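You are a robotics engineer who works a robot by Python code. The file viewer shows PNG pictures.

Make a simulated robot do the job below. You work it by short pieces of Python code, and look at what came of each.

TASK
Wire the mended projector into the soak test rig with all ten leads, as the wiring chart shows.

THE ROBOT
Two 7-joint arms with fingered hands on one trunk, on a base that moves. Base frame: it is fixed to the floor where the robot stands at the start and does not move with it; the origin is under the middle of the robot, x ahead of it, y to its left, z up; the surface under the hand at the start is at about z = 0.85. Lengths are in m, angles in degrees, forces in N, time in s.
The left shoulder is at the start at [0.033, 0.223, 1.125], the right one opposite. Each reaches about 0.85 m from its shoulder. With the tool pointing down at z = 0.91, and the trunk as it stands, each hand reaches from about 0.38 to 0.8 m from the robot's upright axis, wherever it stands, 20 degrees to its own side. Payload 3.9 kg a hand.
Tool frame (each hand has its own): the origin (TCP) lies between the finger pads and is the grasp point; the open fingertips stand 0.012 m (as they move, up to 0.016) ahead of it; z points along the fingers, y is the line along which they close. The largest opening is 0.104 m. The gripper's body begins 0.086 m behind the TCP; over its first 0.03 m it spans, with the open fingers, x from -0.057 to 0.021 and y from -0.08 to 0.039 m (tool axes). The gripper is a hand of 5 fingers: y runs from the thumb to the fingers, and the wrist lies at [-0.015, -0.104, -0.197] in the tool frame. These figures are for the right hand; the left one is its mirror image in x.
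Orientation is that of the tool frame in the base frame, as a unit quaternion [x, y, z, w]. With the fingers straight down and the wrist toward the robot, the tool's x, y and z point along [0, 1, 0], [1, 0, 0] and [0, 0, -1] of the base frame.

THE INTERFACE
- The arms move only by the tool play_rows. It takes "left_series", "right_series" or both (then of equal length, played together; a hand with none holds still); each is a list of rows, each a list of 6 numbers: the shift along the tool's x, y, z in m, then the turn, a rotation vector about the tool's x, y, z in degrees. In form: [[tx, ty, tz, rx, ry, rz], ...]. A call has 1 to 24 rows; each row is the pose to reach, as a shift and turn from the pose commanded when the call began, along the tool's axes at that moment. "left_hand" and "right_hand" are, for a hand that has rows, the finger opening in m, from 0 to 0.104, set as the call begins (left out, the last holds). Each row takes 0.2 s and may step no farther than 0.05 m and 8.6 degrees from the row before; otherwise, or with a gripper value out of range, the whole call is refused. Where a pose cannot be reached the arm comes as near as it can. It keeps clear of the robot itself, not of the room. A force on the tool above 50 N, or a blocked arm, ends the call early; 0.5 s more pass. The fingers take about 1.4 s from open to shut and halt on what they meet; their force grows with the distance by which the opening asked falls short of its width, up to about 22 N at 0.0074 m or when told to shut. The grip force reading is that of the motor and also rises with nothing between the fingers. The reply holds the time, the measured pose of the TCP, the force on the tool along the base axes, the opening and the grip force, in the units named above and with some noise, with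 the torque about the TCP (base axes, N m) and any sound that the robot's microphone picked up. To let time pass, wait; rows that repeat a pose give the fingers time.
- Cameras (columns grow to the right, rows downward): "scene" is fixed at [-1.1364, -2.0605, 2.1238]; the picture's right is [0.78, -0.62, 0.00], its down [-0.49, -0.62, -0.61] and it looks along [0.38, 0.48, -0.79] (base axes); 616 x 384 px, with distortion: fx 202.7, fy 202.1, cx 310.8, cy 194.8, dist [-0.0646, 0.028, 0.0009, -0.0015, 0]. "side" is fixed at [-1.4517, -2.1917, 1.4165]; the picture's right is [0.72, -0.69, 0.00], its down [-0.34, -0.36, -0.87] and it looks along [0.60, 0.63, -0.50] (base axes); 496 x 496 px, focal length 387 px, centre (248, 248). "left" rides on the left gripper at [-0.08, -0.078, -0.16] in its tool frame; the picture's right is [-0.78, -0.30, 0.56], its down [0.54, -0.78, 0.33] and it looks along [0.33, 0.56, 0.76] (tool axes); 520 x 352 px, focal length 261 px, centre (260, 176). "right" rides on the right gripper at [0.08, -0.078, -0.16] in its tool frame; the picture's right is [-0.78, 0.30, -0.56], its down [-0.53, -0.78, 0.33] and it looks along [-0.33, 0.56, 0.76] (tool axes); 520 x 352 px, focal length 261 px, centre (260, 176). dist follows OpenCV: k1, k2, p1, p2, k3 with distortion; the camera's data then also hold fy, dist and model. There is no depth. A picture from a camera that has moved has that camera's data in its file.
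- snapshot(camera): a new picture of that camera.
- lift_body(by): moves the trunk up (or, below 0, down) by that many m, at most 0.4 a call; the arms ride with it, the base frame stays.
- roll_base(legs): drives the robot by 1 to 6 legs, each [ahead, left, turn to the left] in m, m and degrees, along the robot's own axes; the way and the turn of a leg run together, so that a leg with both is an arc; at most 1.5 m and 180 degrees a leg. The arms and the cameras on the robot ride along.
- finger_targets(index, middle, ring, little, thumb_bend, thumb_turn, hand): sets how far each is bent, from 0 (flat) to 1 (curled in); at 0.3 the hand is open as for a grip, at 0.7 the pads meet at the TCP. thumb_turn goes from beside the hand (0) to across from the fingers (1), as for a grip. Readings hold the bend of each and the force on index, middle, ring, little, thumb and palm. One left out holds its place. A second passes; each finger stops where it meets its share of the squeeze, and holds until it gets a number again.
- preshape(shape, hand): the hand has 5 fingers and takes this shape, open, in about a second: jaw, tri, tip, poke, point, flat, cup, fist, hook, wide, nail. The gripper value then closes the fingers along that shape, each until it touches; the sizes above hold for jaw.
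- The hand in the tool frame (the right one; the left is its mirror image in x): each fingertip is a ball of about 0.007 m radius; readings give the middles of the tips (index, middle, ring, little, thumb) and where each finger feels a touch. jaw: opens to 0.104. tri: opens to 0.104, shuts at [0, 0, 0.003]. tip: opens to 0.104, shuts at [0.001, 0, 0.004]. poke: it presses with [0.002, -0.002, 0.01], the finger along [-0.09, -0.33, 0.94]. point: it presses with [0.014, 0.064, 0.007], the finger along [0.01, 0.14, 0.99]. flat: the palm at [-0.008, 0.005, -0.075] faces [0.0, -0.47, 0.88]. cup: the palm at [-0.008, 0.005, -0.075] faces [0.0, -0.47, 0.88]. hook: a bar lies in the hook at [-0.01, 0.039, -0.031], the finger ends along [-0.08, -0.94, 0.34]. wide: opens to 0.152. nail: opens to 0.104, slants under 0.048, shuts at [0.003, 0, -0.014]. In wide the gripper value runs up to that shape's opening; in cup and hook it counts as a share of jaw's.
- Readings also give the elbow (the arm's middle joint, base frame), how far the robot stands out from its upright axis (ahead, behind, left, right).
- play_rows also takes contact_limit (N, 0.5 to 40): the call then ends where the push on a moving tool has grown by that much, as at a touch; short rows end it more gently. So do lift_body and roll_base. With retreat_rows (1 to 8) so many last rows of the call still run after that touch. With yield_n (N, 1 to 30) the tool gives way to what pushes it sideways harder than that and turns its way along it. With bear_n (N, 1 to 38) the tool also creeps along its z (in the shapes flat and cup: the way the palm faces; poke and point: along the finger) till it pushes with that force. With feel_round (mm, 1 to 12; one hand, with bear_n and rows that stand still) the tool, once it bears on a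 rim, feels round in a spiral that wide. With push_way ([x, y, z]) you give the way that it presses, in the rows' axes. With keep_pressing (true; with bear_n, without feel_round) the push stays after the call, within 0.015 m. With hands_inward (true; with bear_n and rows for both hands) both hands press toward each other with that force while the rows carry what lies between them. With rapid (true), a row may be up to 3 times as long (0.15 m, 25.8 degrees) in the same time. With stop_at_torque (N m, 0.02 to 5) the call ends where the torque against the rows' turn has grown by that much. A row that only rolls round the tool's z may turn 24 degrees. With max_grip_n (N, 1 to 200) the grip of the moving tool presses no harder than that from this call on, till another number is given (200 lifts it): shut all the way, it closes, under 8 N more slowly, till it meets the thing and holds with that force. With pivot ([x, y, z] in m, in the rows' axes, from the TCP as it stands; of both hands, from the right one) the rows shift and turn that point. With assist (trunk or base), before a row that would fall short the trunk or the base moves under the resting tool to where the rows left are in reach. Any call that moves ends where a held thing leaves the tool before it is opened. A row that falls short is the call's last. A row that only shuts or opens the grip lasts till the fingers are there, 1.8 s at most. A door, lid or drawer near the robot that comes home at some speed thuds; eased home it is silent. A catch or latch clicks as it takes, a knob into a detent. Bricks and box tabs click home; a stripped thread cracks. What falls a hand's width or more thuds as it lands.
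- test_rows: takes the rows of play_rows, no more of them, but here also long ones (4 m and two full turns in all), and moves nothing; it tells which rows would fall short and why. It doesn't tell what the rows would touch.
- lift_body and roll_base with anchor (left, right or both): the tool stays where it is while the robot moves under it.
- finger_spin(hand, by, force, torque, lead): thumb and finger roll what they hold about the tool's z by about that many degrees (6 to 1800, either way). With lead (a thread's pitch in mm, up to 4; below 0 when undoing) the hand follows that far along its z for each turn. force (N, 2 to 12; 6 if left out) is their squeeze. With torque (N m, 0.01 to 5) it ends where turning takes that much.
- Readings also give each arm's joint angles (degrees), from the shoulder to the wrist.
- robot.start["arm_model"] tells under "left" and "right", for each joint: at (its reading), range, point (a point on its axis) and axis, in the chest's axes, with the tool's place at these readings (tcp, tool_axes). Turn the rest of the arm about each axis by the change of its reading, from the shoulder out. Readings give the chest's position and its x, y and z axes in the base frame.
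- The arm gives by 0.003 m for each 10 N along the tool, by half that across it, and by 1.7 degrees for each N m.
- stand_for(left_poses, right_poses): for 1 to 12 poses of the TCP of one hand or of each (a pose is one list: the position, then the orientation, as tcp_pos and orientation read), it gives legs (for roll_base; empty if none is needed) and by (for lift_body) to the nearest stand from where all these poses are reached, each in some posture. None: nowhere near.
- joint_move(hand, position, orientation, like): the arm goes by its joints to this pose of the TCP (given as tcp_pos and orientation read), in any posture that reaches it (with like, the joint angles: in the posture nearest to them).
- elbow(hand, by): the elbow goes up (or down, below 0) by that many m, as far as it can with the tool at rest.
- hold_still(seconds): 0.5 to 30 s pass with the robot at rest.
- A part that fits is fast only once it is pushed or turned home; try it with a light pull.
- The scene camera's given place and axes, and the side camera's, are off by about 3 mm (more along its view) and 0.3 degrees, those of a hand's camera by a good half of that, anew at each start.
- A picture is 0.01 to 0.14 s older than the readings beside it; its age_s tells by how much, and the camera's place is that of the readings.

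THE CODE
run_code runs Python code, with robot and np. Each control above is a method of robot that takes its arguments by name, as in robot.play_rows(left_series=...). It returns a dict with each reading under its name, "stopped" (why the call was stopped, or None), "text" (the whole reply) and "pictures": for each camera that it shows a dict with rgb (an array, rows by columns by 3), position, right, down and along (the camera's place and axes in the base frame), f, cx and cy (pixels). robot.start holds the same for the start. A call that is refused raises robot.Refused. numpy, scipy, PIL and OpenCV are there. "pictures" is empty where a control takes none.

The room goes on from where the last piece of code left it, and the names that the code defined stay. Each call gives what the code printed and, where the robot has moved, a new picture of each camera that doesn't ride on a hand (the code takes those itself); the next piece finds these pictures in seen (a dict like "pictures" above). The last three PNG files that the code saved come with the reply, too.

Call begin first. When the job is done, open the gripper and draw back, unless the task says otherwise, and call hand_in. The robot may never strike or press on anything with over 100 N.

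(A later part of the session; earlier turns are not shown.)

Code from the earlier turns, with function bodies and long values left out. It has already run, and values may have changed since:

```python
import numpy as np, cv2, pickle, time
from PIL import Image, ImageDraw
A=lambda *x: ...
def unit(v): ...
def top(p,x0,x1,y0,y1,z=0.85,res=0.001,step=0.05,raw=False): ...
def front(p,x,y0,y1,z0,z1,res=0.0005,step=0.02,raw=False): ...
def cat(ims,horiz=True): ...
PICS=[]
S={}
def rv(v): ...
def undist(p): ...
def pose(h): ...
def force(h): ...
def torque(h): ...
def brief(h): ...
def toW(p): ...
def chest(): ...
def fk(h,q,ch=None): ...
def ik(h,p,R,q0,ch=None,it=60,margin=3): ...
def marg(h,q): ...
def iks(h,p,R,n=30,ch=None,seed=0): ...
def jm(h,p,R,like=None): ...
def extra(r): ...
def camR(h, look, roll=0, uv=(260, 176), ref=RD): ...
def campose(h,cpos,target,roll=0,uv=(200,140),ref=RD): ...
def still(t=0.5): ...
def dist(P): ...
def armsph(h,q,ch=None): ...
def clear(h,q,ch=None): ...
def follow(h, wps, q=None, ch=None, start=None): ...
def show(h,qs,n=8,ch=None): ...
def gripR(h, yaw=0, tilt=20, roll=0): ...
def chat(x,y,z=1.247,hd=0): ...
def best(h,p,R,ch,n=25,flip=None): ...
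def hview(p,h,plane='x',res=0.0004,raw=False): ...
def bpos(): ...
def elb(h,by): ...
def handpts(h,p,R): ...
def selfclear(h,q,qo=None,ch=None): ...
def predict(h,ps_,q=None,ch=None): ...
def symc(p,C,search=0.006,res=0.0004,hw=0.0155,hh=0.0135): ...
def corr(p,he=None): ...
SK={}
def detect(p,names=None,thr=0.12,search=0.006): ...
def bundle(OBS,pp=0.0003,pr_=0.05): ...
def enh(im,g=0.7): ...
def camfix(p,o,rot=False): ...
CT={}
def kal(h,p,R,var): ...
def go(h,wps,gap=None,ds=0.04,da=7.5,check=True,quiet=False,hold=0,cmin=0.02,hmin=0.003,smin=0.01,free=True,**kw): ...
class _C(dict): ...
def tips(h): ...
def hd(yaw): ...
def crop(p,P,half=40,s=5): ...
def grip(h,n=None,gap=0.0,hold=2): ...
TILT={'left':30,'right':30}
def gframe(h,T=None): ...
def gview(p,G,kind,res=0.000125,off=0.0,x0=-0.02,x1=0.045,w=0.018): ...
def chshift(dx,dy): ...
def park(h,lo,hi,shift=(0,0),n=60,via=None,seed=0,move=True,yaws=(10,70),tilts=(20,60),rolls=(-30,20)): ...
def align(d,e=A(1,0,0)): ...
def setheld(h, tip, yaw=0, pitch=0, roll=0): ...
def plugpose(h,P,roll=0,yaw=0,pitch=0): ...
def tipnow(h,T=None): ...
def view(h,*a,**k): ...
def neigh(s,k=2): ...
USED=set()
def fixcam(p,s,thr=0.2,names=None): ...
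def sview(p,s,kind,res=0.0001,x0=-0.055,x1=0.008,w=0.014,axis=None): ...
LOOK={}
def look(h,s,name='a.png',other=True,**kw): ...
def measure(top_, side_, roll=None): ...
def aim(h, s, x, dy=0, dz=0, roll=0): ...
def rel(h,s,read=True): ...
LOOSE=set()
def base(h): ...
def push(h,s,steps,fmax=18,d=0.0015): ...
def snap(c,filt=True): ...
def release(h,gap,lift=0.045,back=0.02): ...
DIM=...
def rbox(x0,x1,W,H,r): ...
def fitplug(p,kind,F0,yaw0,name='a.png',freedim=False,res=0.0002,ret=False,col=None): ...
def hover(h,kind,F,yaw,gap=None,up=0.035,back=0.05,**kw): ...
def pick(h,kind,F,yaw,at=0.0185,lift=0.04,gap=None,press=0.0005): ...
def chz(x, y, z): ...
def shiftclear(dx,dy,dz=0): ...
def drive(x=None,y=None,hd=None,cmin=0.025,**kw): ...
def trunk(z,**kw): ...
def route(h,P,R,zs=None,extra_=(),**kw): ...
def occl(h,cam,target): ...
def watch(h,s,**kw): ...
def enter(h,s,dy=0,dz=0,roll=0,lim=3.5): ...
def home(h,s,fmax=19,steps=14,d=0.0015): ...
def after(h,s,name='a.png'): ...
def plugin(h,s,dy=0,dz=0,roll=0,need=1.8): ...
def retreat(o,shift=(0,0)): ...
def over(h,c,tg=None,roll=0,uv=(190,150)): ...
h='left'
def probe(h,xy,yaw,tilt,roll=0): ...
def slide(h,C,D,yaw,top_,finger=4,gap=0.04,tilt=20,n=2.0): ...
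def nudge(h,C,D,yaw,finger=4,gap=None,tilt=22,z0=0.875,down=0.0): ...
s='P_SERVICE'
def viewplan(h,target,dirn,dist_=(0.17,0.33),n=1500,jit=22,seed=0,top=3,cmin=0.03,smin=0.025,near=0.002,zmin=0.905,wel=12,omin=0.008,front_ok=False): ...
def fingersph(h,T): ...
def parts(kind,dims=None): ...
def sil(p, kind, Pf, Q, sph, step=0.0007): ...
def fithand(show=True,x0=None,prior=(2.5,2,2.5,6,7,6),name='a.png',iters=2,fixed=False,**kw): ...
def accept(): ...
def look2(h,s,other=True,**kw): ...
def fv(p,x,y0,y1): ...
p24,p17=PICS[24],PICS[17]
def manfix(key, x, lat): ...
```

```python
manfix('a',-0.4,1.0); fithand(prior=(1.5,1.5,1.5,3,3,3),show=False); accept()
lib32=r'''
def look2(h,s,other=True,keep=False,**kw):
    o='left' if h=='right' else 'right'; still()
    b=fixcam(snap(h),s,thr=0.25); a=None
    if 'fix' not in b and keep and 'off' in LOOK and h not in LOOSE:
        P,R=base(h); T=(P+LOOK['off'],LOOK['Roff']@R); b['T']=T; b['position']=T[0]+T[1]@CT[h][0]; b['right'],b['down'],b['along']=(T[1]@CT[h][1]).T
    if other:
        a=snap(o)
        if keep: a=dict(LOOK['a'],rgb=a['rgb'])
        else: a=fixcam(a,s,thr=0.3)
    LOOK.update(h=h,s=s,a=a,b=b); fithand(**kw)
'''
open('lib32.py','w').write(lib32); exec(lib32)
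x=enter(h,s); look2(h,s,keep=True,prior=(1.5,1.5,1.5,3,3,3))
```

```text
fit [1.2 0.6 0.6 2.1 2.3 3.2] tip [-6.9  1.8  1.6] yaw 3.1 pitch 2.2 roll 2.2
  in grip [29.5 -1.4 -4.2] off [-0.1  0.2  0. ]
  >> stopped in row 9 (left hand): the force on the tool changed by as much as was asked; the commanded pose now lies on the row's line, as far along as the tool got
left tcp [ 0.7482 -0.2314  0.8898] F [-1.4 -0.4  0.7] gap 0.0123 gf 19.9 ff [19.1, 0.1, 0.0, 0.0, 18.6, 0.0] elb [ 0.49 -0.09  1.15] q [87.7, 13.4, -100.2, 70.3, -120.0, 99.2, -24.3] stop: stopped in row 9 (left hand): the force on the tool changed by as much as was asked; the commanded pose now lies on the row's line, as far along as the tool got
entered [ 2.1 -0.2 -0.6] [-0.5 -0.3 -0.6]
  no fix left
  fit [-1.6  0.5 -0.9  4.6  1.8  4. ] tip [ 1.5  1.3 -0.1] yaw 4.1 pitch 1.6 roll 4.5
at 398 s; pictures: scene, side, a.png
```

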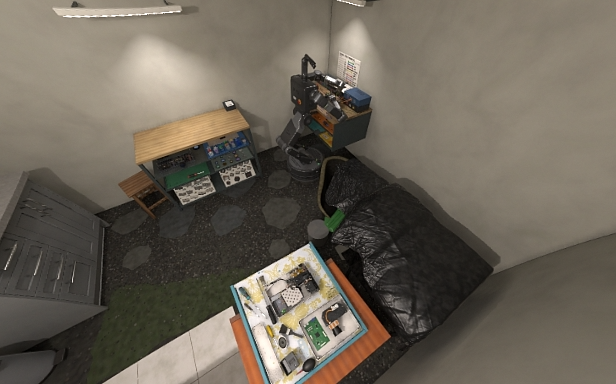

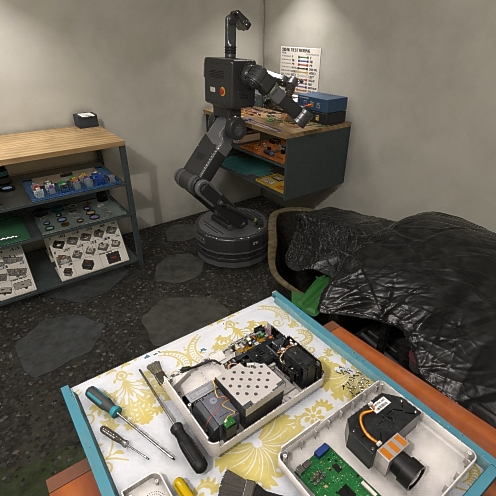

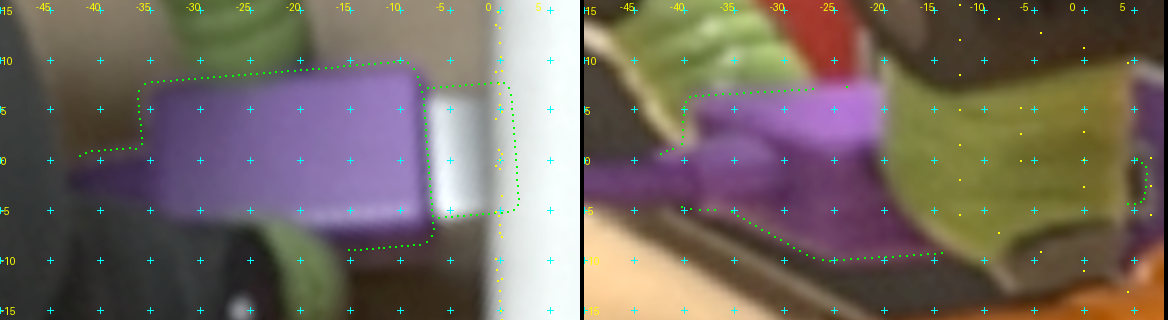

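```python
LOOSE.add(h); go(h,(base(h)[0]+A(0,0.0008,0),None),check=False,free=False,quiet=True)
g=home(h,s,fmax=8,steps=7); look2(h,s,keep=True,prior=(3,1.5,1.5,3,3,3))
```

```text
0 read [2.3 0.6 1.4] F [-4.3  2.8 -0.5] gf 21.4
1 read [ 4.2 -0.1  1.1] F [-2.5  1.   0.5] gf 22.0
2 read [ 5.3 -0.1  0.2] F [-5.   1.8  0.8] gf 21.9
3 read [ 4.7  0.7 -0.2] F [-7.3  0.6  0.5] gf 21.5
4 read [5.1 0.5 0.1] F [-9.   0.8  0.5] gf 22.1
  no fix left
  fit [-3.8  0.9 -0.9  3.1 -0.9 -0.7] tip [ 2.6  1.4 -0.7] yaw -0.8 pitch -0.9 roll 3.1
at 403 s; pictures: scene, side, a.png
```

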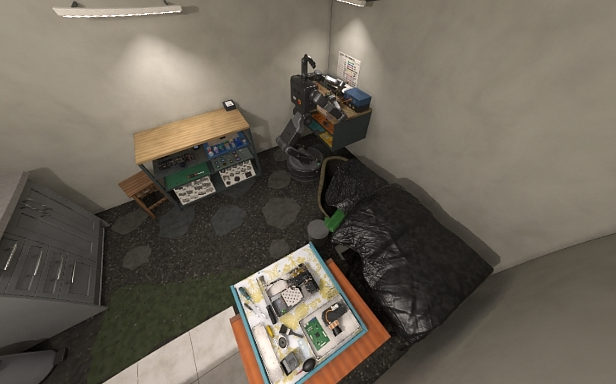

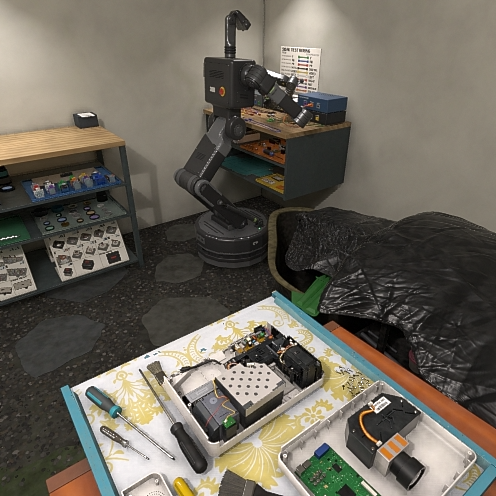

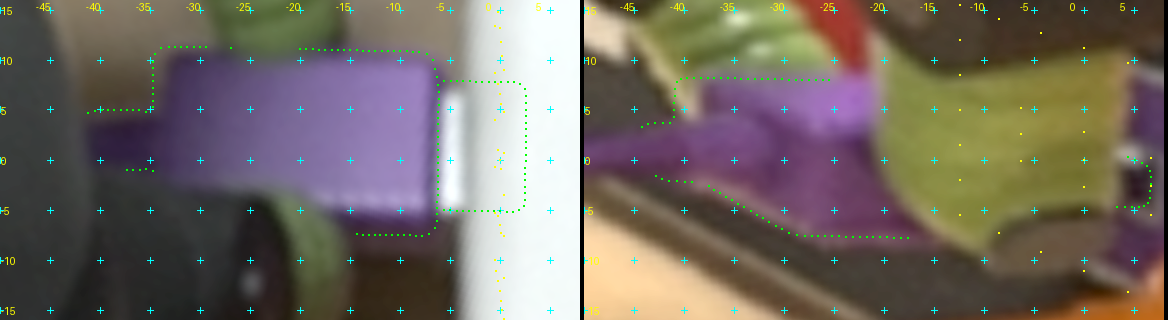

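```python
g=home(h,s,fmax=15,steps=6); look2(h,s,keep=True,prior=(4,1.5,1.5,3,3,3),x0=[-3,0,0,0,0,0])
```

```text
0 read [ 6.8 -0.3 -0.3] F [-10.5   1.5   2.1] gf 21.7
1 read [ 5.9 -0.3  1.8] F [-13.4   0.9   2.6] gf 22.0
2 read [9.4 0.3 0.4] F [-12.1   1.3   1.7] gf 21.8
  >> heard: snap
3 read [10.8 -1.3  0.6] F [-10.2   0.2   2.8] gf 22.3
4 read [11.1 -1.4  0.6] F [-12.6   2.2   2. ] gf 22.6
  no fix left
  fit [-9.7  0.   0.2  1.1 -2.1  0.7] tip [ 2.2 -1.1  0.1] yaw 0.6 pitch -2.0 roll 1.1
at 407 s; pictures: scene, side, a.png
```

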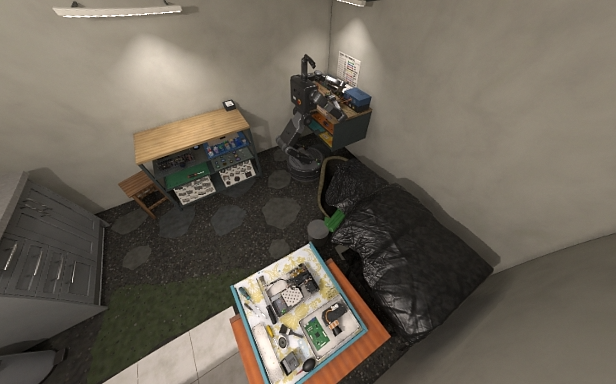

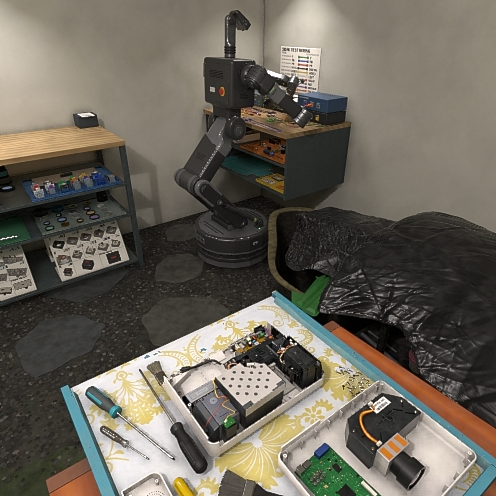

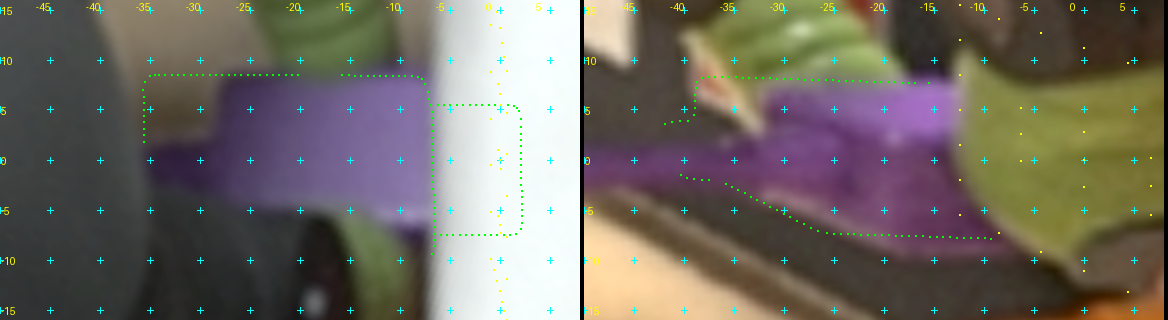

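```python
USED.add(s); release(h,0.020,back=0.012); after(h,s,'a.png')
retreat('right',(0,0.07))
go(h,(A(0.68,-0.12,0.98),gripR(h,-50,25)))
drive(0.16,-0.31)
go(h,(A(0.6,0.04,1.0),gripR(h,-80,25))); still(); b=snap(h)
top(b,0.38,0.8,-0.35,0.15,z=0.855,res=0.0006).save('b.png')
```

```text
eased [0.3 1.3 0. ]
left tcp [ 0.7546 -0.232   0.8897] F [-0.8  0.5  0.5] gap 0.021 gf 0.1 ff [0.1, 0.0, 0.0, 0.1, 0.0, 0.1] elb [ 0.5  -0.09  1.15] q [87.7, 12.8, -100.3, 68.4, -120.3, 98.1, -25.4] stop: None
left tcp [ 0.7414 -0.2311  0.9348] F [-0.3 -0.5  0.4] gap 0.0204 gf 0.0 ff [0.1, 0.0, 0.0, 0.0, 0.1, 0.0] elb [ 0.49 -0.08  1.17] q [91.9, 15.1, -98.4, 74.3, -117.6, 103.0, -24.7] stop: None
  fix right [ 0.9 -1.1 -1.7] ['LEFT', 'VIDEO']
park 0.094 [ 0.6815 -0.6119  1.1087] [ 106.   77.  -99.  121. -129.   35.  -85.]
right tcp [ 0.6824 -0.6126  1.1078] F [-0.1 -0.1  0.5] gap 0.0178 gf 0.1 ff [0.0, 0.1, 0.1, 0.1, 0.0, 0.0] elb [ 0.28 -0.91  1.19] q [102.5, 76.9, -95.1, 121.0, -128.9, 36.0, -86.1] stop: None
left tcp [ 0.6791 -0.1196  0.9783] F [0.1 0.  0.7] gap 0.0204 gf 0.0 ff [0.0, 0.1, 0.0, 0.0, 0.0, 0.1] elb [0.35 0.13 1.19] q [99.6, 59.7, -103.4, 117.0, -133.3, 68.0, -63.8] stop: None
base [ 0.1608 -0.3136  0.75  ] None [0.559, 0.373, 0.567, 0.606]
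left tcp [0.5997 0.0394 1.0015] F [ 0.2 -0.3  0.3] gap 0.0204 gf 0.0 ff [0.0, 0.0, 0.0, 0.0, 0.0, 0.0] elb [0.2  0.24 1.18] q [103.7, 88.5, -101.9, 117.5, -98.7, 46.4, -129.7] stop: None
at 428 s; pictures: scene, side, a.png, b.png
```

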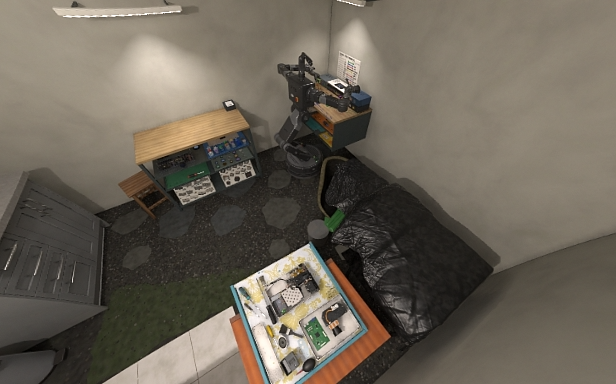

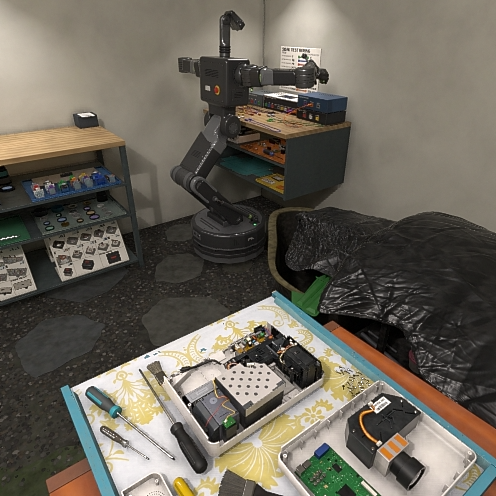

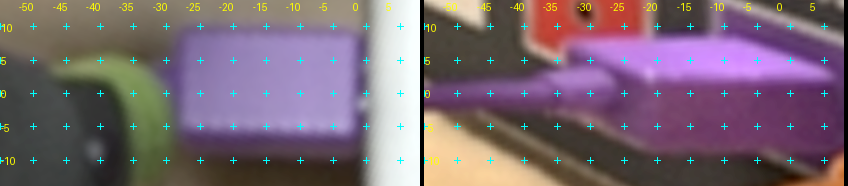

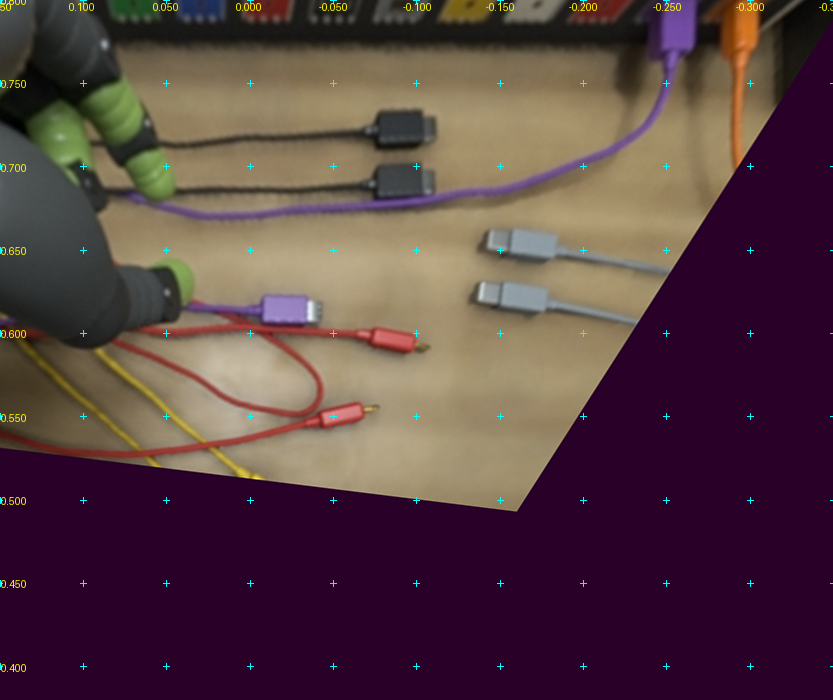

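```python
go(h,(A(0.62,0.12,1.05),gripR(h,-30,30,10))); still(); b=snap(h)
go(h,(A(0.68,0.24,0.98),gripR(h,-25,30,0))); still(); c=snap(h)
cat([top(b,0.38,0.8,-0.1,0.37,z=0.853,res=0.0007),top(c,0.45,0.8,-0.02,0.37,z=0.853,res=0.0005)]).save('a.png')
```

```text
left tcp [0.6195 0.1202 1.0482] F [-0.2  0.2  0.7] gap 0.0204 gf 0.0 ff [0.1, 0.1, 0.0, 0.1, 0.0, 0.0] elb [0.21 0.24 1.18] q [105.8, 86.6, -93.8, 116.0, -114.1, 73.0, -76.1] stop: None
left tcp [0.6793 0.2408 0.9779] F [-0.1 -0.2 -0.6] gap 0.0204 gf 0.0 ff [0.1, 0.1, 0.1, 0.0, 0.0, 0.0] elb [0.24 0.24 1.18] q [95.4, 82.7, -99.9, 95.6, -128.5, 53.1, -77.7] stop: None
at 432 s; pictures: scene, side, a.png
```

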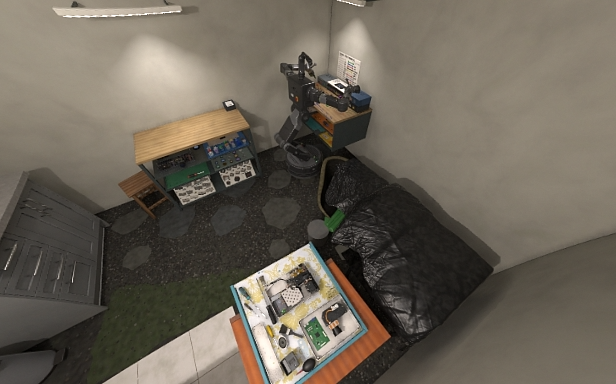

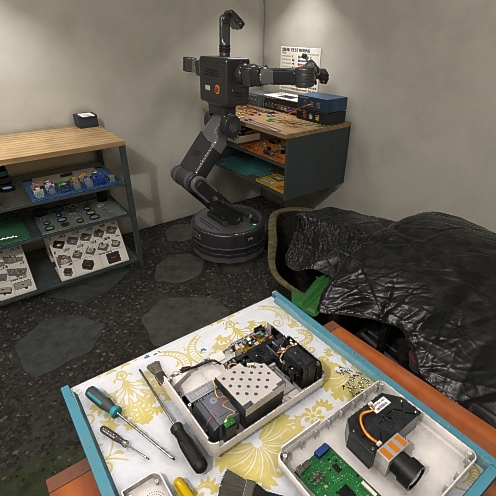

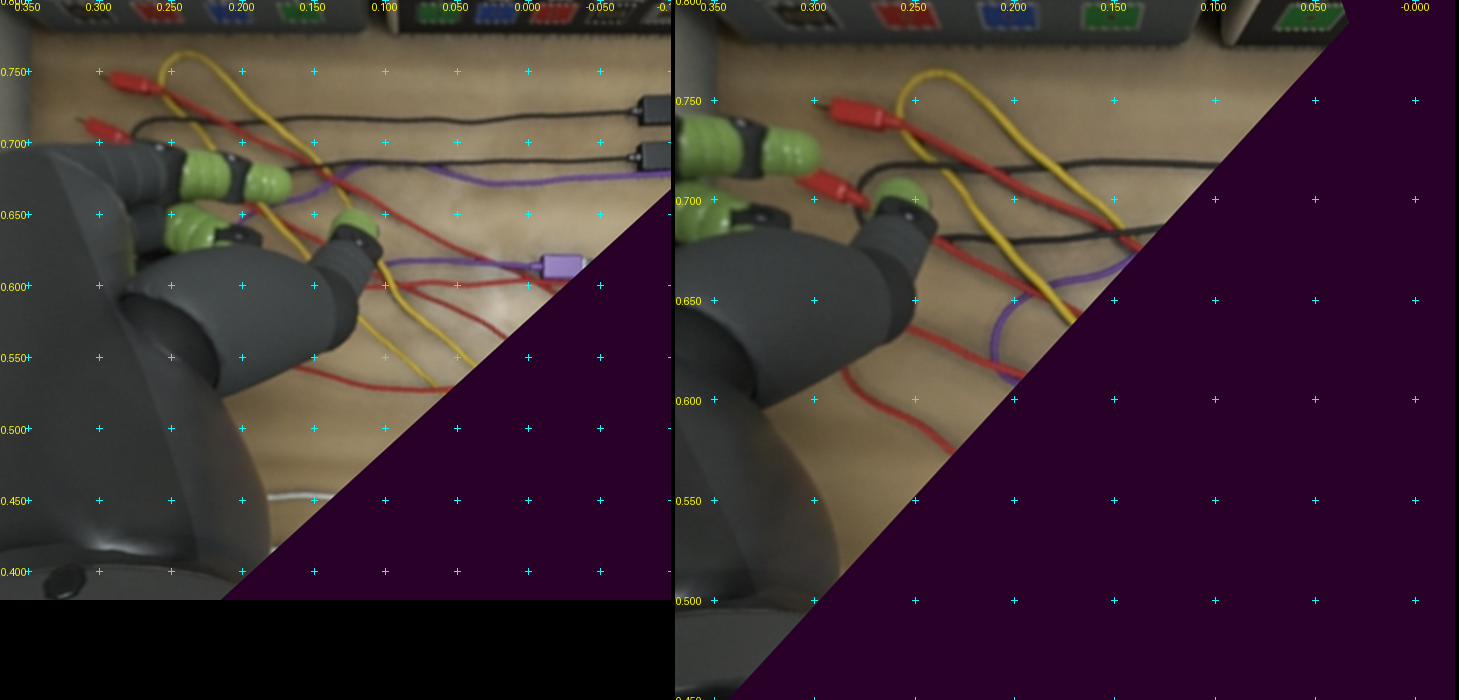

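```python
def chz(x,y,z,hd_=0):
    a=np.interp(z,[1.0,1.128,1.171,1.247,1.275],[9,4.7,3.0,0,0]); Rz=rv([0,0,hd_]); return A(x,y,z)+Rz@A(-0.026+a*0.005,0,0),Rz@rv([0,a,0])
def feas(h,s,roll,tilt,stands,n=14):
    R=gripR(h,0,tilt,roll)
    for st in stands:
        o=[]
        for dx in (-0.06,-0.02):
            qs=best(h,SK[s]+A(dx,0,0.005),R,chz(*st),n,1)
            o.append((round(marg(h,qs[0])),qs[0].round(0).astype(int).tolist()) if qs else None)
        print(h,s,roll,st,o)
feas('left','T_SERVICE',0,25,[(0.14,-0.42,1.17,0),(0.14,-0.42,1.26,0),(0.2,-0.42,1.26,0),(0.14,-0.42,1.26,-20)])
feas('left','D_VIDEO',40,30,[(0.17,-0.42,1.17,0),(0.17,-0.42,1.17,-20),(0.17,-0.42,1.24,-20)])
feas('right','G_PB',40,30,[(0.24,-0.05,1.17,0),(0.22,-0.05,1.17,25)])
feas('right','P_NET',0,25,[(0.17,-0.06,1.17,0),(0.17,-0.06,1.24,0)])
```

```text
left T_SERVICE 0 (0.14, -0.42, 1.17, 0) [(14, [108, -4, -116, 78, -98, 101, -3]), (15, [105, -6, -115, 68, -101, 100, -12])]
left T_SERVICE 0 (0.14, -0.42, 1.26, 0) [(14, [96, -9, -125, 70, -101, 92, -2]), (15, [84, -7, -107, 58, -121, 100, -15])]
left T_SERVICE 0 (0.2, -0.42, 1.26, 0) [(15, [99, -8, -125, 85, -98, 94, 10]), (15, [97, -8, -124, 75, -101, 93, 2])]
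left T_SERVICE 0 (0.14, -0.42, 1.26, -20) [(16, [102, 14, -131, 91, -97, 92, 13]), (19, [99, 15, -128, 82, -100, 92, 6])]
left D_VIDEO 40 (0.17, -0.42, 1.17, 0) [(26, [80, 3, -90, 88, -127, 88, 15]), (25, [81, 2, -90, 79, -126, 84, 8])]
left D_VIDEO 40 (0.17, -0.42, 1.17, -20) [(37, [97, 24, -110, 106, -116, 78, 37]), (37, [93, 26, -106, 99, -117, 78, 29])]
left D_VIDEO 40 (0.17, -0.42, 1.24, -20) [(32, [73, 25, -98, 98, -131, 83, 29]), (39, [82, 23, -108, 91, -123, 72, 28])]
right G_PB 40 (0.24, -0.05, 1.17, 0) [None, None]
right G_PB 40 (0.22, -0.05, 1.17, 25) [(28, [96, 5, -110, 83, -107, 77, 37]), (31, [87, 8, -97, 76, -118, 84, 26])]
right P_NET 0 (0.17, -0.06, 1.17, 0) [(17, [100, -6, -121, 74, -103, 95, -2]), (16, [97, -7, -120, 62, -106, 94, -10])]
right P_NET 0 (0.17, -0.06, 1.24, 0) [(14, [77, -4, -105, 63, -129, 101, -10]), (15, [75, -8, -101, 49, -133, 97, -19])]
at 432 s; pictures: none, as the robot has not moved
```

```python
go(h,(A(0.64,0.05,0.96),gripR(h,-70,22)))
F,yaw,im1=hover(h,'usb',(0.614,-0.035),-91,gap=0.03,freedim=True)
im0=nudge(h,(F[0]-0.018,F[1]+0.014),(0.017,0),-90,gap=0.03)
F,yaw,im=hover(h,'usb',(F[0]+0.015,F[1]),-90,freedim=True)
cat([im0,top(PICS[-1],0.58,0.68,-0.08,0.02,z=0.855,res=0.0003,step=0.01),im.crop((0,0,358,358))]).save('a.png')
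```

```text
left tcp [0.6403 0.0482 0.9596] F [-0.6 -0.3  1.4] gap 0.0204 gf 0.1 ff [0.1, 0.0, 0.0, 0.1, 0.0, 0.1] elb [0.25 0.23 1.18] q [94.5, 80.7, -100.9, 112.8, -116.3, 45.4, -110.1] stop: None
left tcp [0.6162 0.0145 0.8961] F [ 0.  -0.3 -0.1] gap 0.0292 gf 0.0 ff [0.0, 0.0, 0.0, 0.0, 0.0, 0.1] elb [0.25 0.23 1.17] q [87.4, 79.2, -104.7, 109.1, -101.3, 30.0, -140.5] stop: None
  plug front [ 0.6147 -0.0368  0.8555] yaw -90.1 score 269 [ 4.7 -1.5]
  >> stopped in row 17 (left hand): the force on the tool changed by as much as was asked; the commanded pose now lies on the row's line, as far along as the tool got
left tcp [ 0.6195 -0.0219  0.8646] F [-1.4  0.5 -0.2] gap 0.0306 gf 0.0 ff [0.0, 0.0, 0.0, 0.0, 0.0, 0.0] elb [0.28 0.23 1.16] q [81.7, 74.0, -104.1, 110.2, -117.8, 27.8, -123.2] stop: stopped in row 17 (left hand): the force on the tool changed by as much as was asked; the commanded pose now lies on the row's line, as far along as the tool got
finger at [ 0.5972 -0.0232  0.8622]
left tcp [ 0.6351 -0.0219  0.8649] F [ 0.2 -0.2 -0.7] gap 0.0309 gf 0.0 ff [0.0, 0.1, 0.1, 0.1, 0.1, 0.0] elb [0.29 0.22 1.16] q [81.9, 71.6, -103.6, 107.0, -115.9, 27.9, -124.2] stop: None
left tcp [0.6296 0.0133 0.8969] F [ 0.2  0.6 -0.3] gap 0.0232 gf 0.0 ff [0.0, 0.0, 0.0, 0.0, 0.1, 0.0] elb [0.27 0.23 1.17] q [85.3, 77.3, -101.8, 106.9, -101.5, 30.7, -139.7] stop: None
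  plug front [ 0.6325 -0.0376  0.8555] yaw -82.3 score 281 [ 3.  -0.3]
at 450 s; pictures: scene, side, a.png
```

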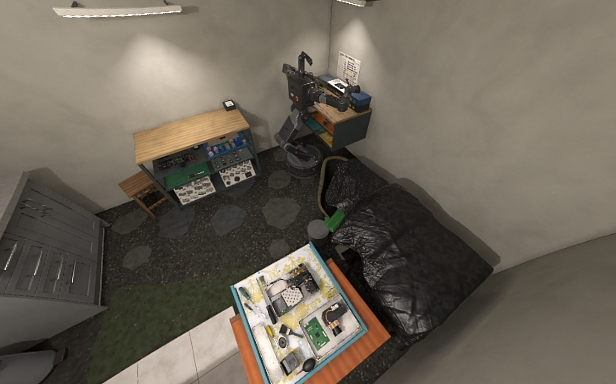

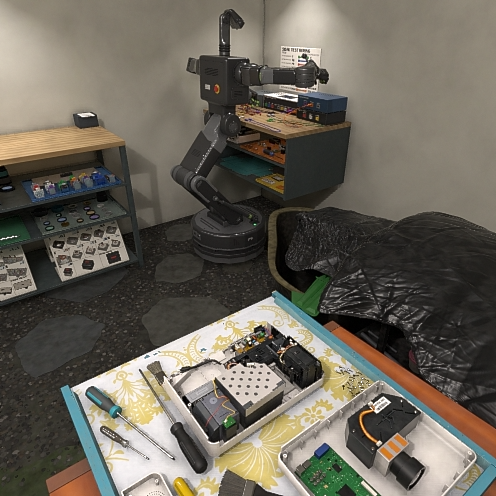

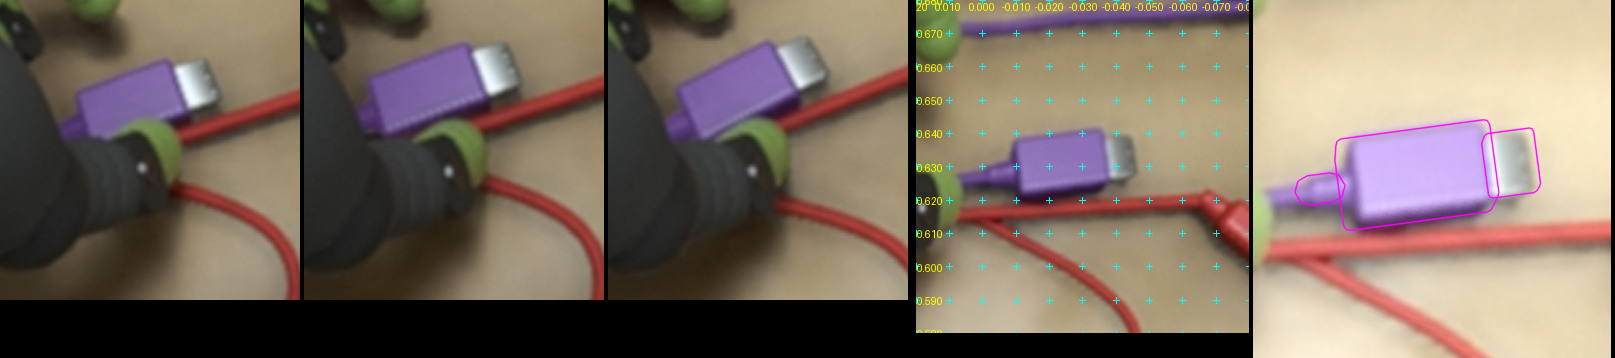

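```python
im0=nudge(h,(0.6345,-0.0575),(-0.030,0),-90,finger=0,gap=0.05)
F,yaw,im=hover(h,'usb',F,yaw,freedim=True)
cat([im0,top(PICS[-1],0.56,0.68,-0.12,0.02,z=0.855,res=0.00035,step=0.02),im.crop((0,0,358,358))]).save('a.png')
```

```text
>> stopped in row 18 (left hand): the force on the tool changed by as much as was asked; the commanded pose now lies on the row's line, as far along as the tool got
left tcp [ 0.6043 -0.0556  0.8628] F [-0.3  0.1  0.4] gap 0.0487 gf 0.1 ff [0.0, 0.0, 0.0, 0.0, 0.0, 0.0] elb [0.29 0.22 1.15] q [78.9, 72.3, -102.4, 115.5, -129.9, 31.4, -110.3] stop: stopped in row 18 (left hand): the force on the tool changed by as much as was asked; the commanded pose now lies on the row's line, as far along as the tool got
finger at [ 0.635  -0.057   0.8599]
left tcp [ 0.5746 -0.0544  0.862 ] F [ 0.  -0.3  0.7] gap 0.0491 gf 0.1 ff [0.0, 0.0, 0.0, 0.1, 0.5, 0.1] elb [0.27 0.23 1.15] q [76.6, 76.5, -101.7, 121.1, -134.8, 31.9, -107.0] stop: None
left tcp [0.6259 0.0112 0.8968] F [0.7 0.9 0.6] gap 0.0252 gf 0.0 ff [0.1, 0.0, 0.0, 0.0, 0.1, 0.0] elb [0.26 0.23 1.16] q [81.0, 78.1, -97.6, 111.3, -117.0, 34.2, -119.7] stop: None
  plug front [ 0.6328 -0.0378  0.8555] yaw -80.7 score 281 [ 3.2 -0.1]
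at 468 s; pictures: scene, side, a.png
```

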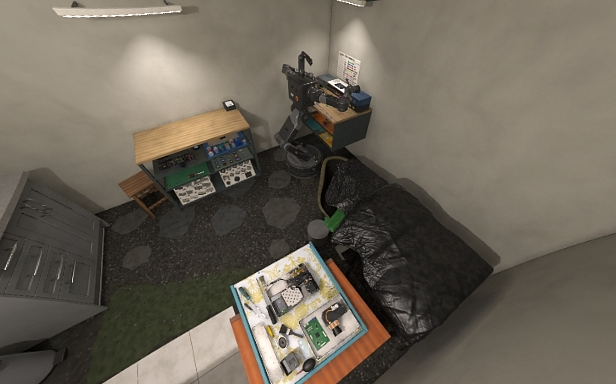

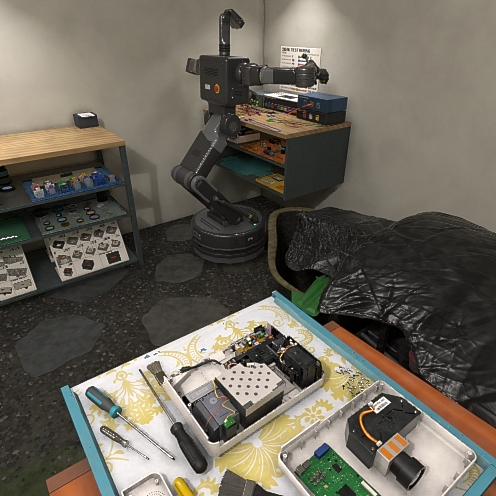

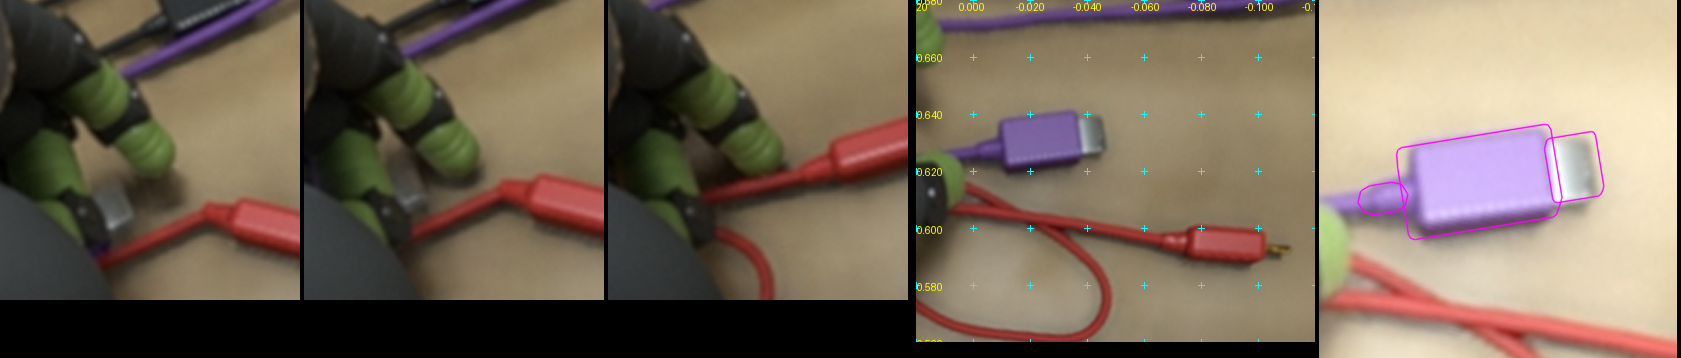

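```python
TILT[h]=25
pick(h,'usb',F-hd(yaw)*0.0005,yaw,at=0.018,gap=0.021,press=0.0012).save('a.png'); print(S['left_fingertips'])
```

```text
>> stopped in row 7 (left hand): the force on the tool changed by as much as was asked; the commanded pose now lies on the row's line, as far along as the tool got
left tcp [ 0.6304 -0.0193  0.8626] F [-0.6  0.   0.9] gap 0.0215 gf 0.0 ff [0.0, 0.1, 0.0, 0.1, 0.0, 0.0] elb [0.28 0.22 1.15] q [75.7, 73.7, -98.9, 110.7, -131.1, 29.8, -103.7] stop: stopped in row 7 (left hand): the force on the tool changed by as much as was asked; the commanded pose now lies on the row's line, as far along as the tool got
left tcp [ 0.6289 -0.0194  0.8622] F [0.5 0.2 1.2] gap 0.0144 gf 2.7 ff [2.8, 0.1, 0.0, 0.0, 4.1, 0.1] elb [0.28 0.22 1.15] q [75.4, 73.6, -98.9, 110.7, -131.5, 29.7, -103.4] stop: None
left tcp [ 0.6289 -0.0193  0.8621] F [-0.3  0.1  0.6] gap 0.0117 gf 9.7 ff [9.2, 0.0, 0.1, 0.1, 9.6, 0.1] elb [0.28 0.22 1.15] q [75.4, 73.6, -98.9, 110.7, -131.6, 29.7, -103.3] stop: None
left tcp [ 0.6283 -0.0169  0.9028] F [-0.5 -1.4  0.3] gap 0.0114 gf 10.1 ff [9.2, 0.1, 0.0, 0.1, 9.0, 0.0] elb [0.27 0.23 1.16] q [80.2, 76.2, -97.1, 113.8, -122.9, 34.2, -109.9] stop: None
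[[-0.0002, 0.0131, 0.0044], [0.0073, -0.0015, -0.0578], [0.025, -0.0055, -0.0651], [0.0364, -0.0053, -0.0699], [0.0005, -0.0145, 0.0033]]
at 479 s; pictures: scene, side, a.png
```

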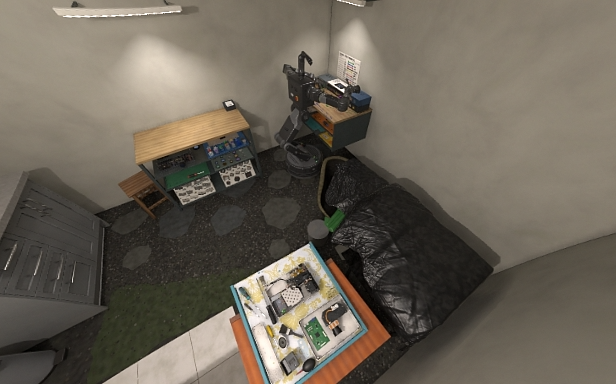

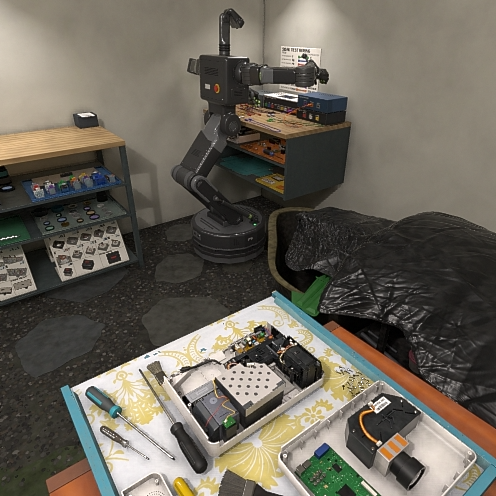

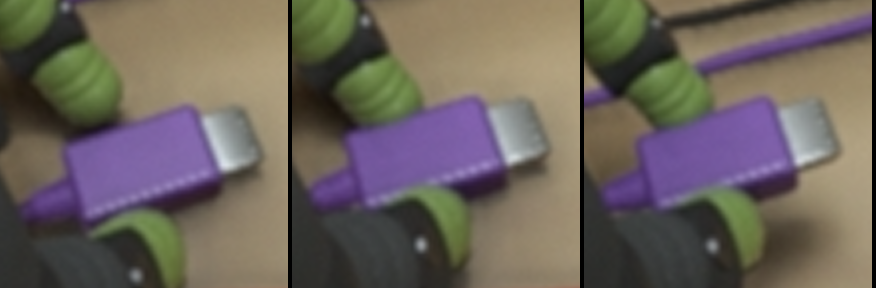

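```python
s='T_SERVICE'; LOOK.clear()
go(h,[(A(0.63,-0.02,1.0),gripR(h,-70,25)),(A(0.65,-0.13,1.08),gripR(h,-50,25))])
drive(0.13,-0.42)
route(h,*plugpose(h,SK[s]-A(0.03,0,0)))
watch(h,s,omin=0.004,n=4000); go(h,plugpose(h,SK[s]-A(0.018,0,0))); look2(h,s)
cat([LOOK['b']['rgb'],LOOK['a']['rgb']]).save('b.png')
```

```text
left tcp [ 0.6501 -0.1303  1.08  ] F [-0.9  0.7 -0.1] gap 0.0113 gf 9.9 ff [9.5, 0.1, 0.1, 0.0, 9.3, 0.0] elb [0.4  0.16 1.22] q [98.9, 50.8, -84.7, 122.8, -123.4, 89.7, -62.0] stop: None
base [ 0.133  -0.4208  0.75  ] None [0.552, 0.367, 0.529, 0.606]
left tcp [ 0.6743 -0.4023  0.9674] F [-0.2  0.4 -0.1] gap 0.013 gf 9.7 ff [9.6, 0.0, 0.0, 0.0, 9.4, 0.1] elb [ 0.47 -0.22  1.19] q [93.3, -2.2, -101.1, 73.3, -116.9, 110.2, -10.6] stop: None
view [ 0.54  -0.393  1.007] cam [ 0.521 -0.583  0.969] el 2 D 0.27 [55. 94.] [  30.   43.  -58.  124. -145.   14.   27.] clear 0.089 0.076 0.016
right tcp [ 0.5421 -0.3923  1.0056] F [-0.4 -0.8 -0.8] gap 0.0178 gf 0.0 ff [0.1, 0.0, 0.0, 0.1, 0.0, 0.0] elb [ 0.28 -0.85  0.97] q [29.1, 42.3, -57.1, 124.5, -142.6, 15.2, 24.4] stop: None
left tcp [ 0.6876 -0.4016  0.9676] F [-0.2 -0.2 -0.5] gap 0.0123 gf 9.8 ff [9.2, 0.0, 0.0, 0.1, 9.2, 0.0] elb [ 0.47 -0.23  1.2 ] q [93.8, -2.9, -101.2, 70.3, -117.1, 109.2, -12.9] stop: None
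  fix left [ 5.3 -6.8  0. ] ['LEFT']
  no fix right
  fit [-0.7  0.5  0.3 -3.9 -0.2  4.2] tip [-12.7  -4.8   1. ] yaw 4.1 pitch -0.2 roll -3.9
at 495 s; pictures: scene, side, a.png, b.png
```

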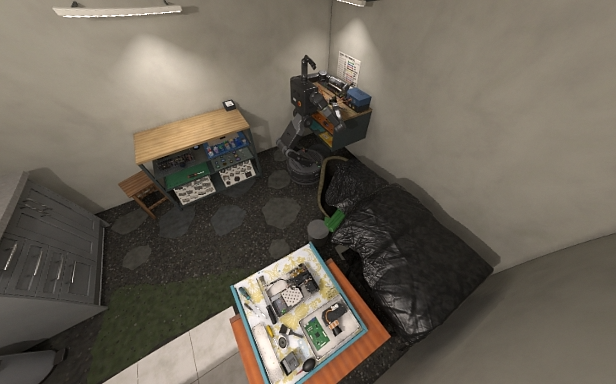

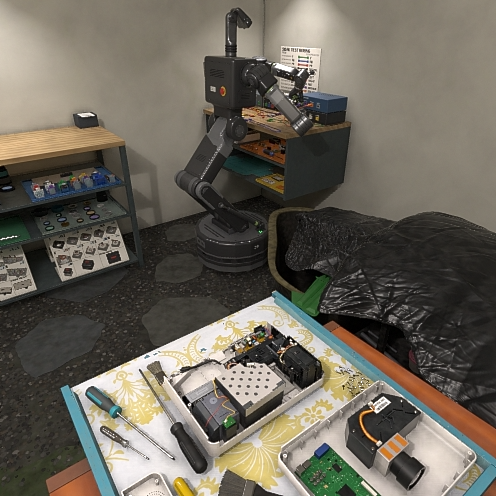

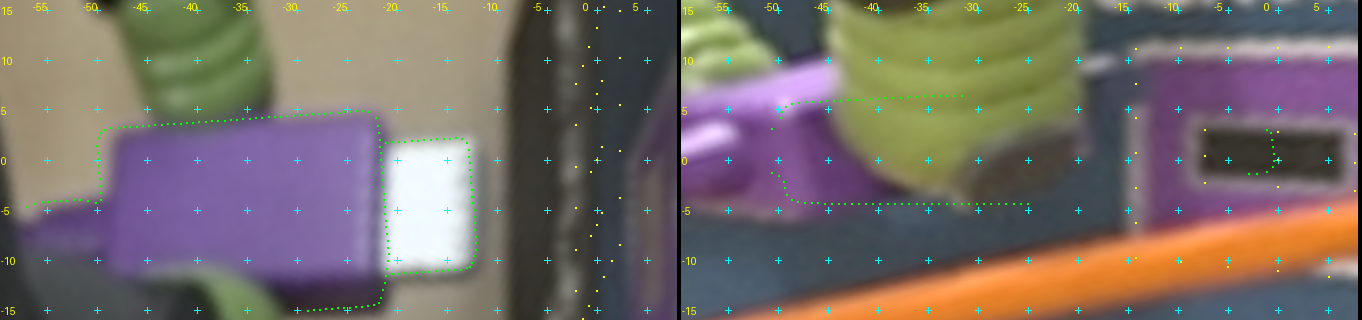

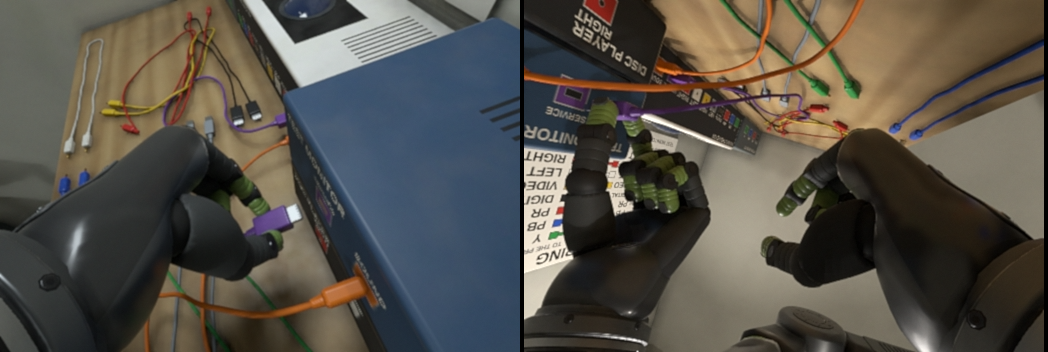

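```python
b=PICS[LOOK['b']['id']]; a=PICS[LOOK['a']['id']]
cat([enh(top(b,0.38,0.8,-0.3,0.37,z=0.854,res=0.0008)),Image.fromarray(a['rgb'][40:190,90:390]).rotate(180).resize((900,450),Image.LANCZOS)]).save('a.png')
still(3); print(force(h))
```

```text
[ 0.4709  1.0669 -0.2   ]
at 498 s; pictures: scene, side, a.png
```

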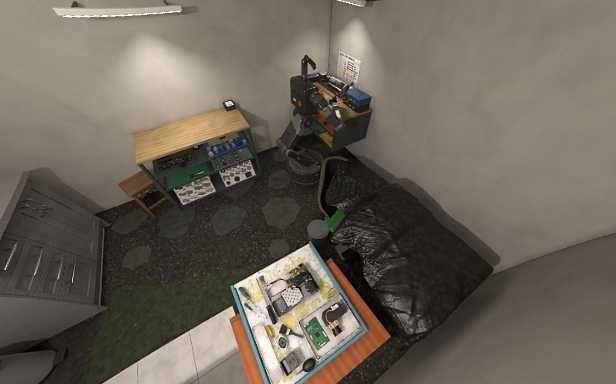

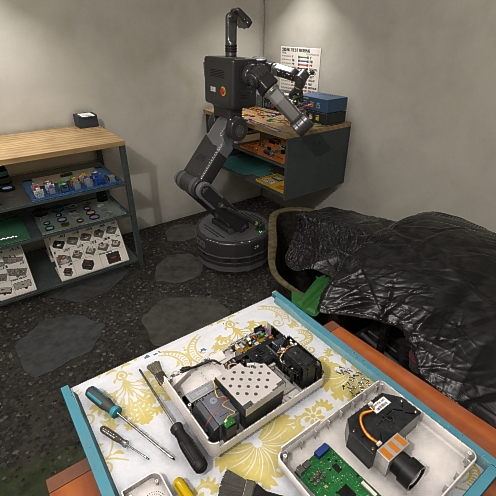

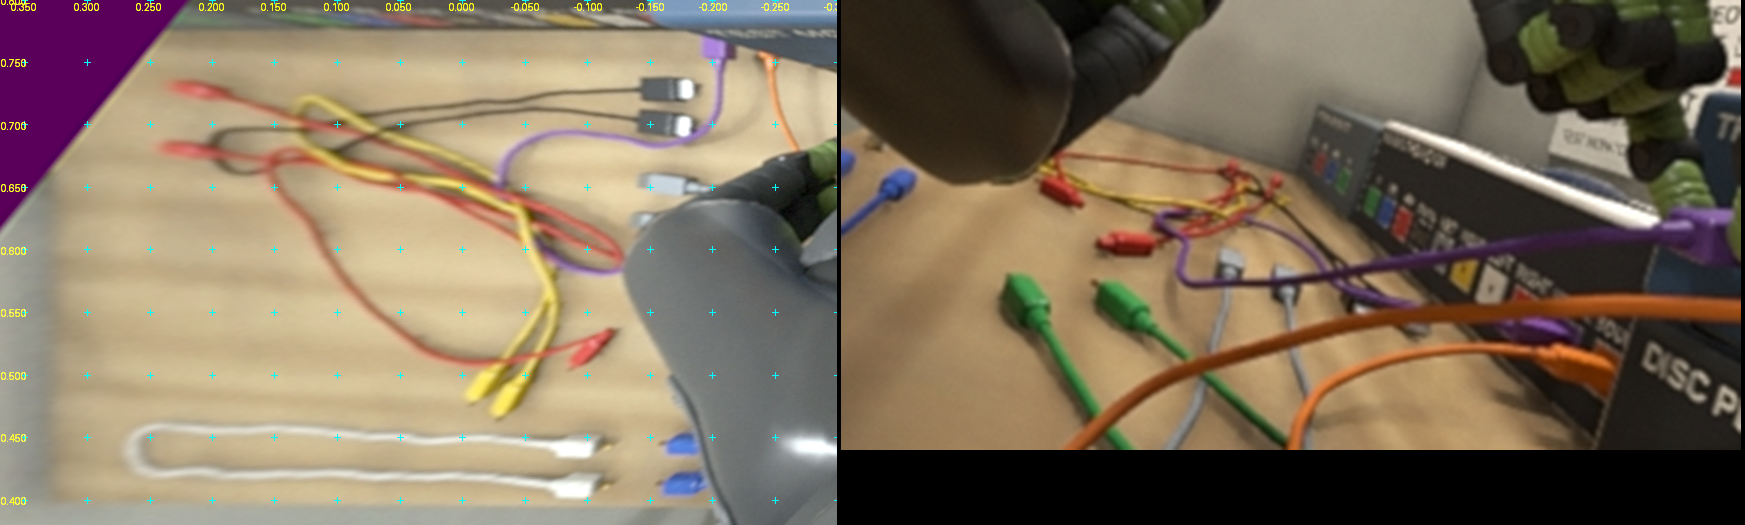

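```python
src=open('lib30.py').read().replace("(d[0]>-0.15 and not front_ok)","((d[0]>-0.15 or d[0]<-az) and not front_ok)").replace("front_ok=False)","front_ok=False,az=0.6)")
open('lib30.py','w').write(src); exec(src)
src=open('lib19.py').read(); i=src.index('def fixcam'); j=src.index('def sview')
lib33=src[i:j].replace("if r and r[1]<thr: o[n]=r","if r and r[1]<thr and np.linalg.norm(r[2]-proj(p,SK[n])[0])<0.0028*p['f']/proj(p,SK[n])[1]: o[n]=r")
open('lib33.py','w').write(lib33); exec(lib33)
view('right',SK[s]-A(0.012,0,0),(-0.5,-0.8,0.25),dist_=(0.2,0.36),n=6000,omin=0.004,smin=0.03,cmin=0.025,wel=40)
look2(h,s); cat([LOOK['b']['rgb'],LOOK['a']['rgb']]).save('b.png')
```

```text
view [ 0.579 -0.415  0.957] cam [ 0.613 -0.595  1.024] el 16 D 0.23 [ 70. 151.] [  89.   47. -112.  113.  -83.   13.  -21.] clear 0.086 0.058 0.037
right tcp [ 0.5795 -0.4154  0.9554] F [0.2 0.2 0.2] gap 0.0178 gf 0.0 ff [0.0, 0.1, 0.0, 0.1, 0.0, 0.0] elb [ 0.39 -0.87  1.14] q [80.8, 48.0, -102.2, 113.1, -90.2, 19.0, -16.9] stop: None
  no fix left
  fix right [ 0.6 -0.2 -1. ] ['SERVICE', 'RIGHT']
  fit [ -0.7   0.3   0.3 -11.8  10.5   1.1] tip [-18.2   0.7   5. ] yaw 0.9 pitch 10.4 roll -11.5
at 501 s; pictures: scene, side, a.png, b.png
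```

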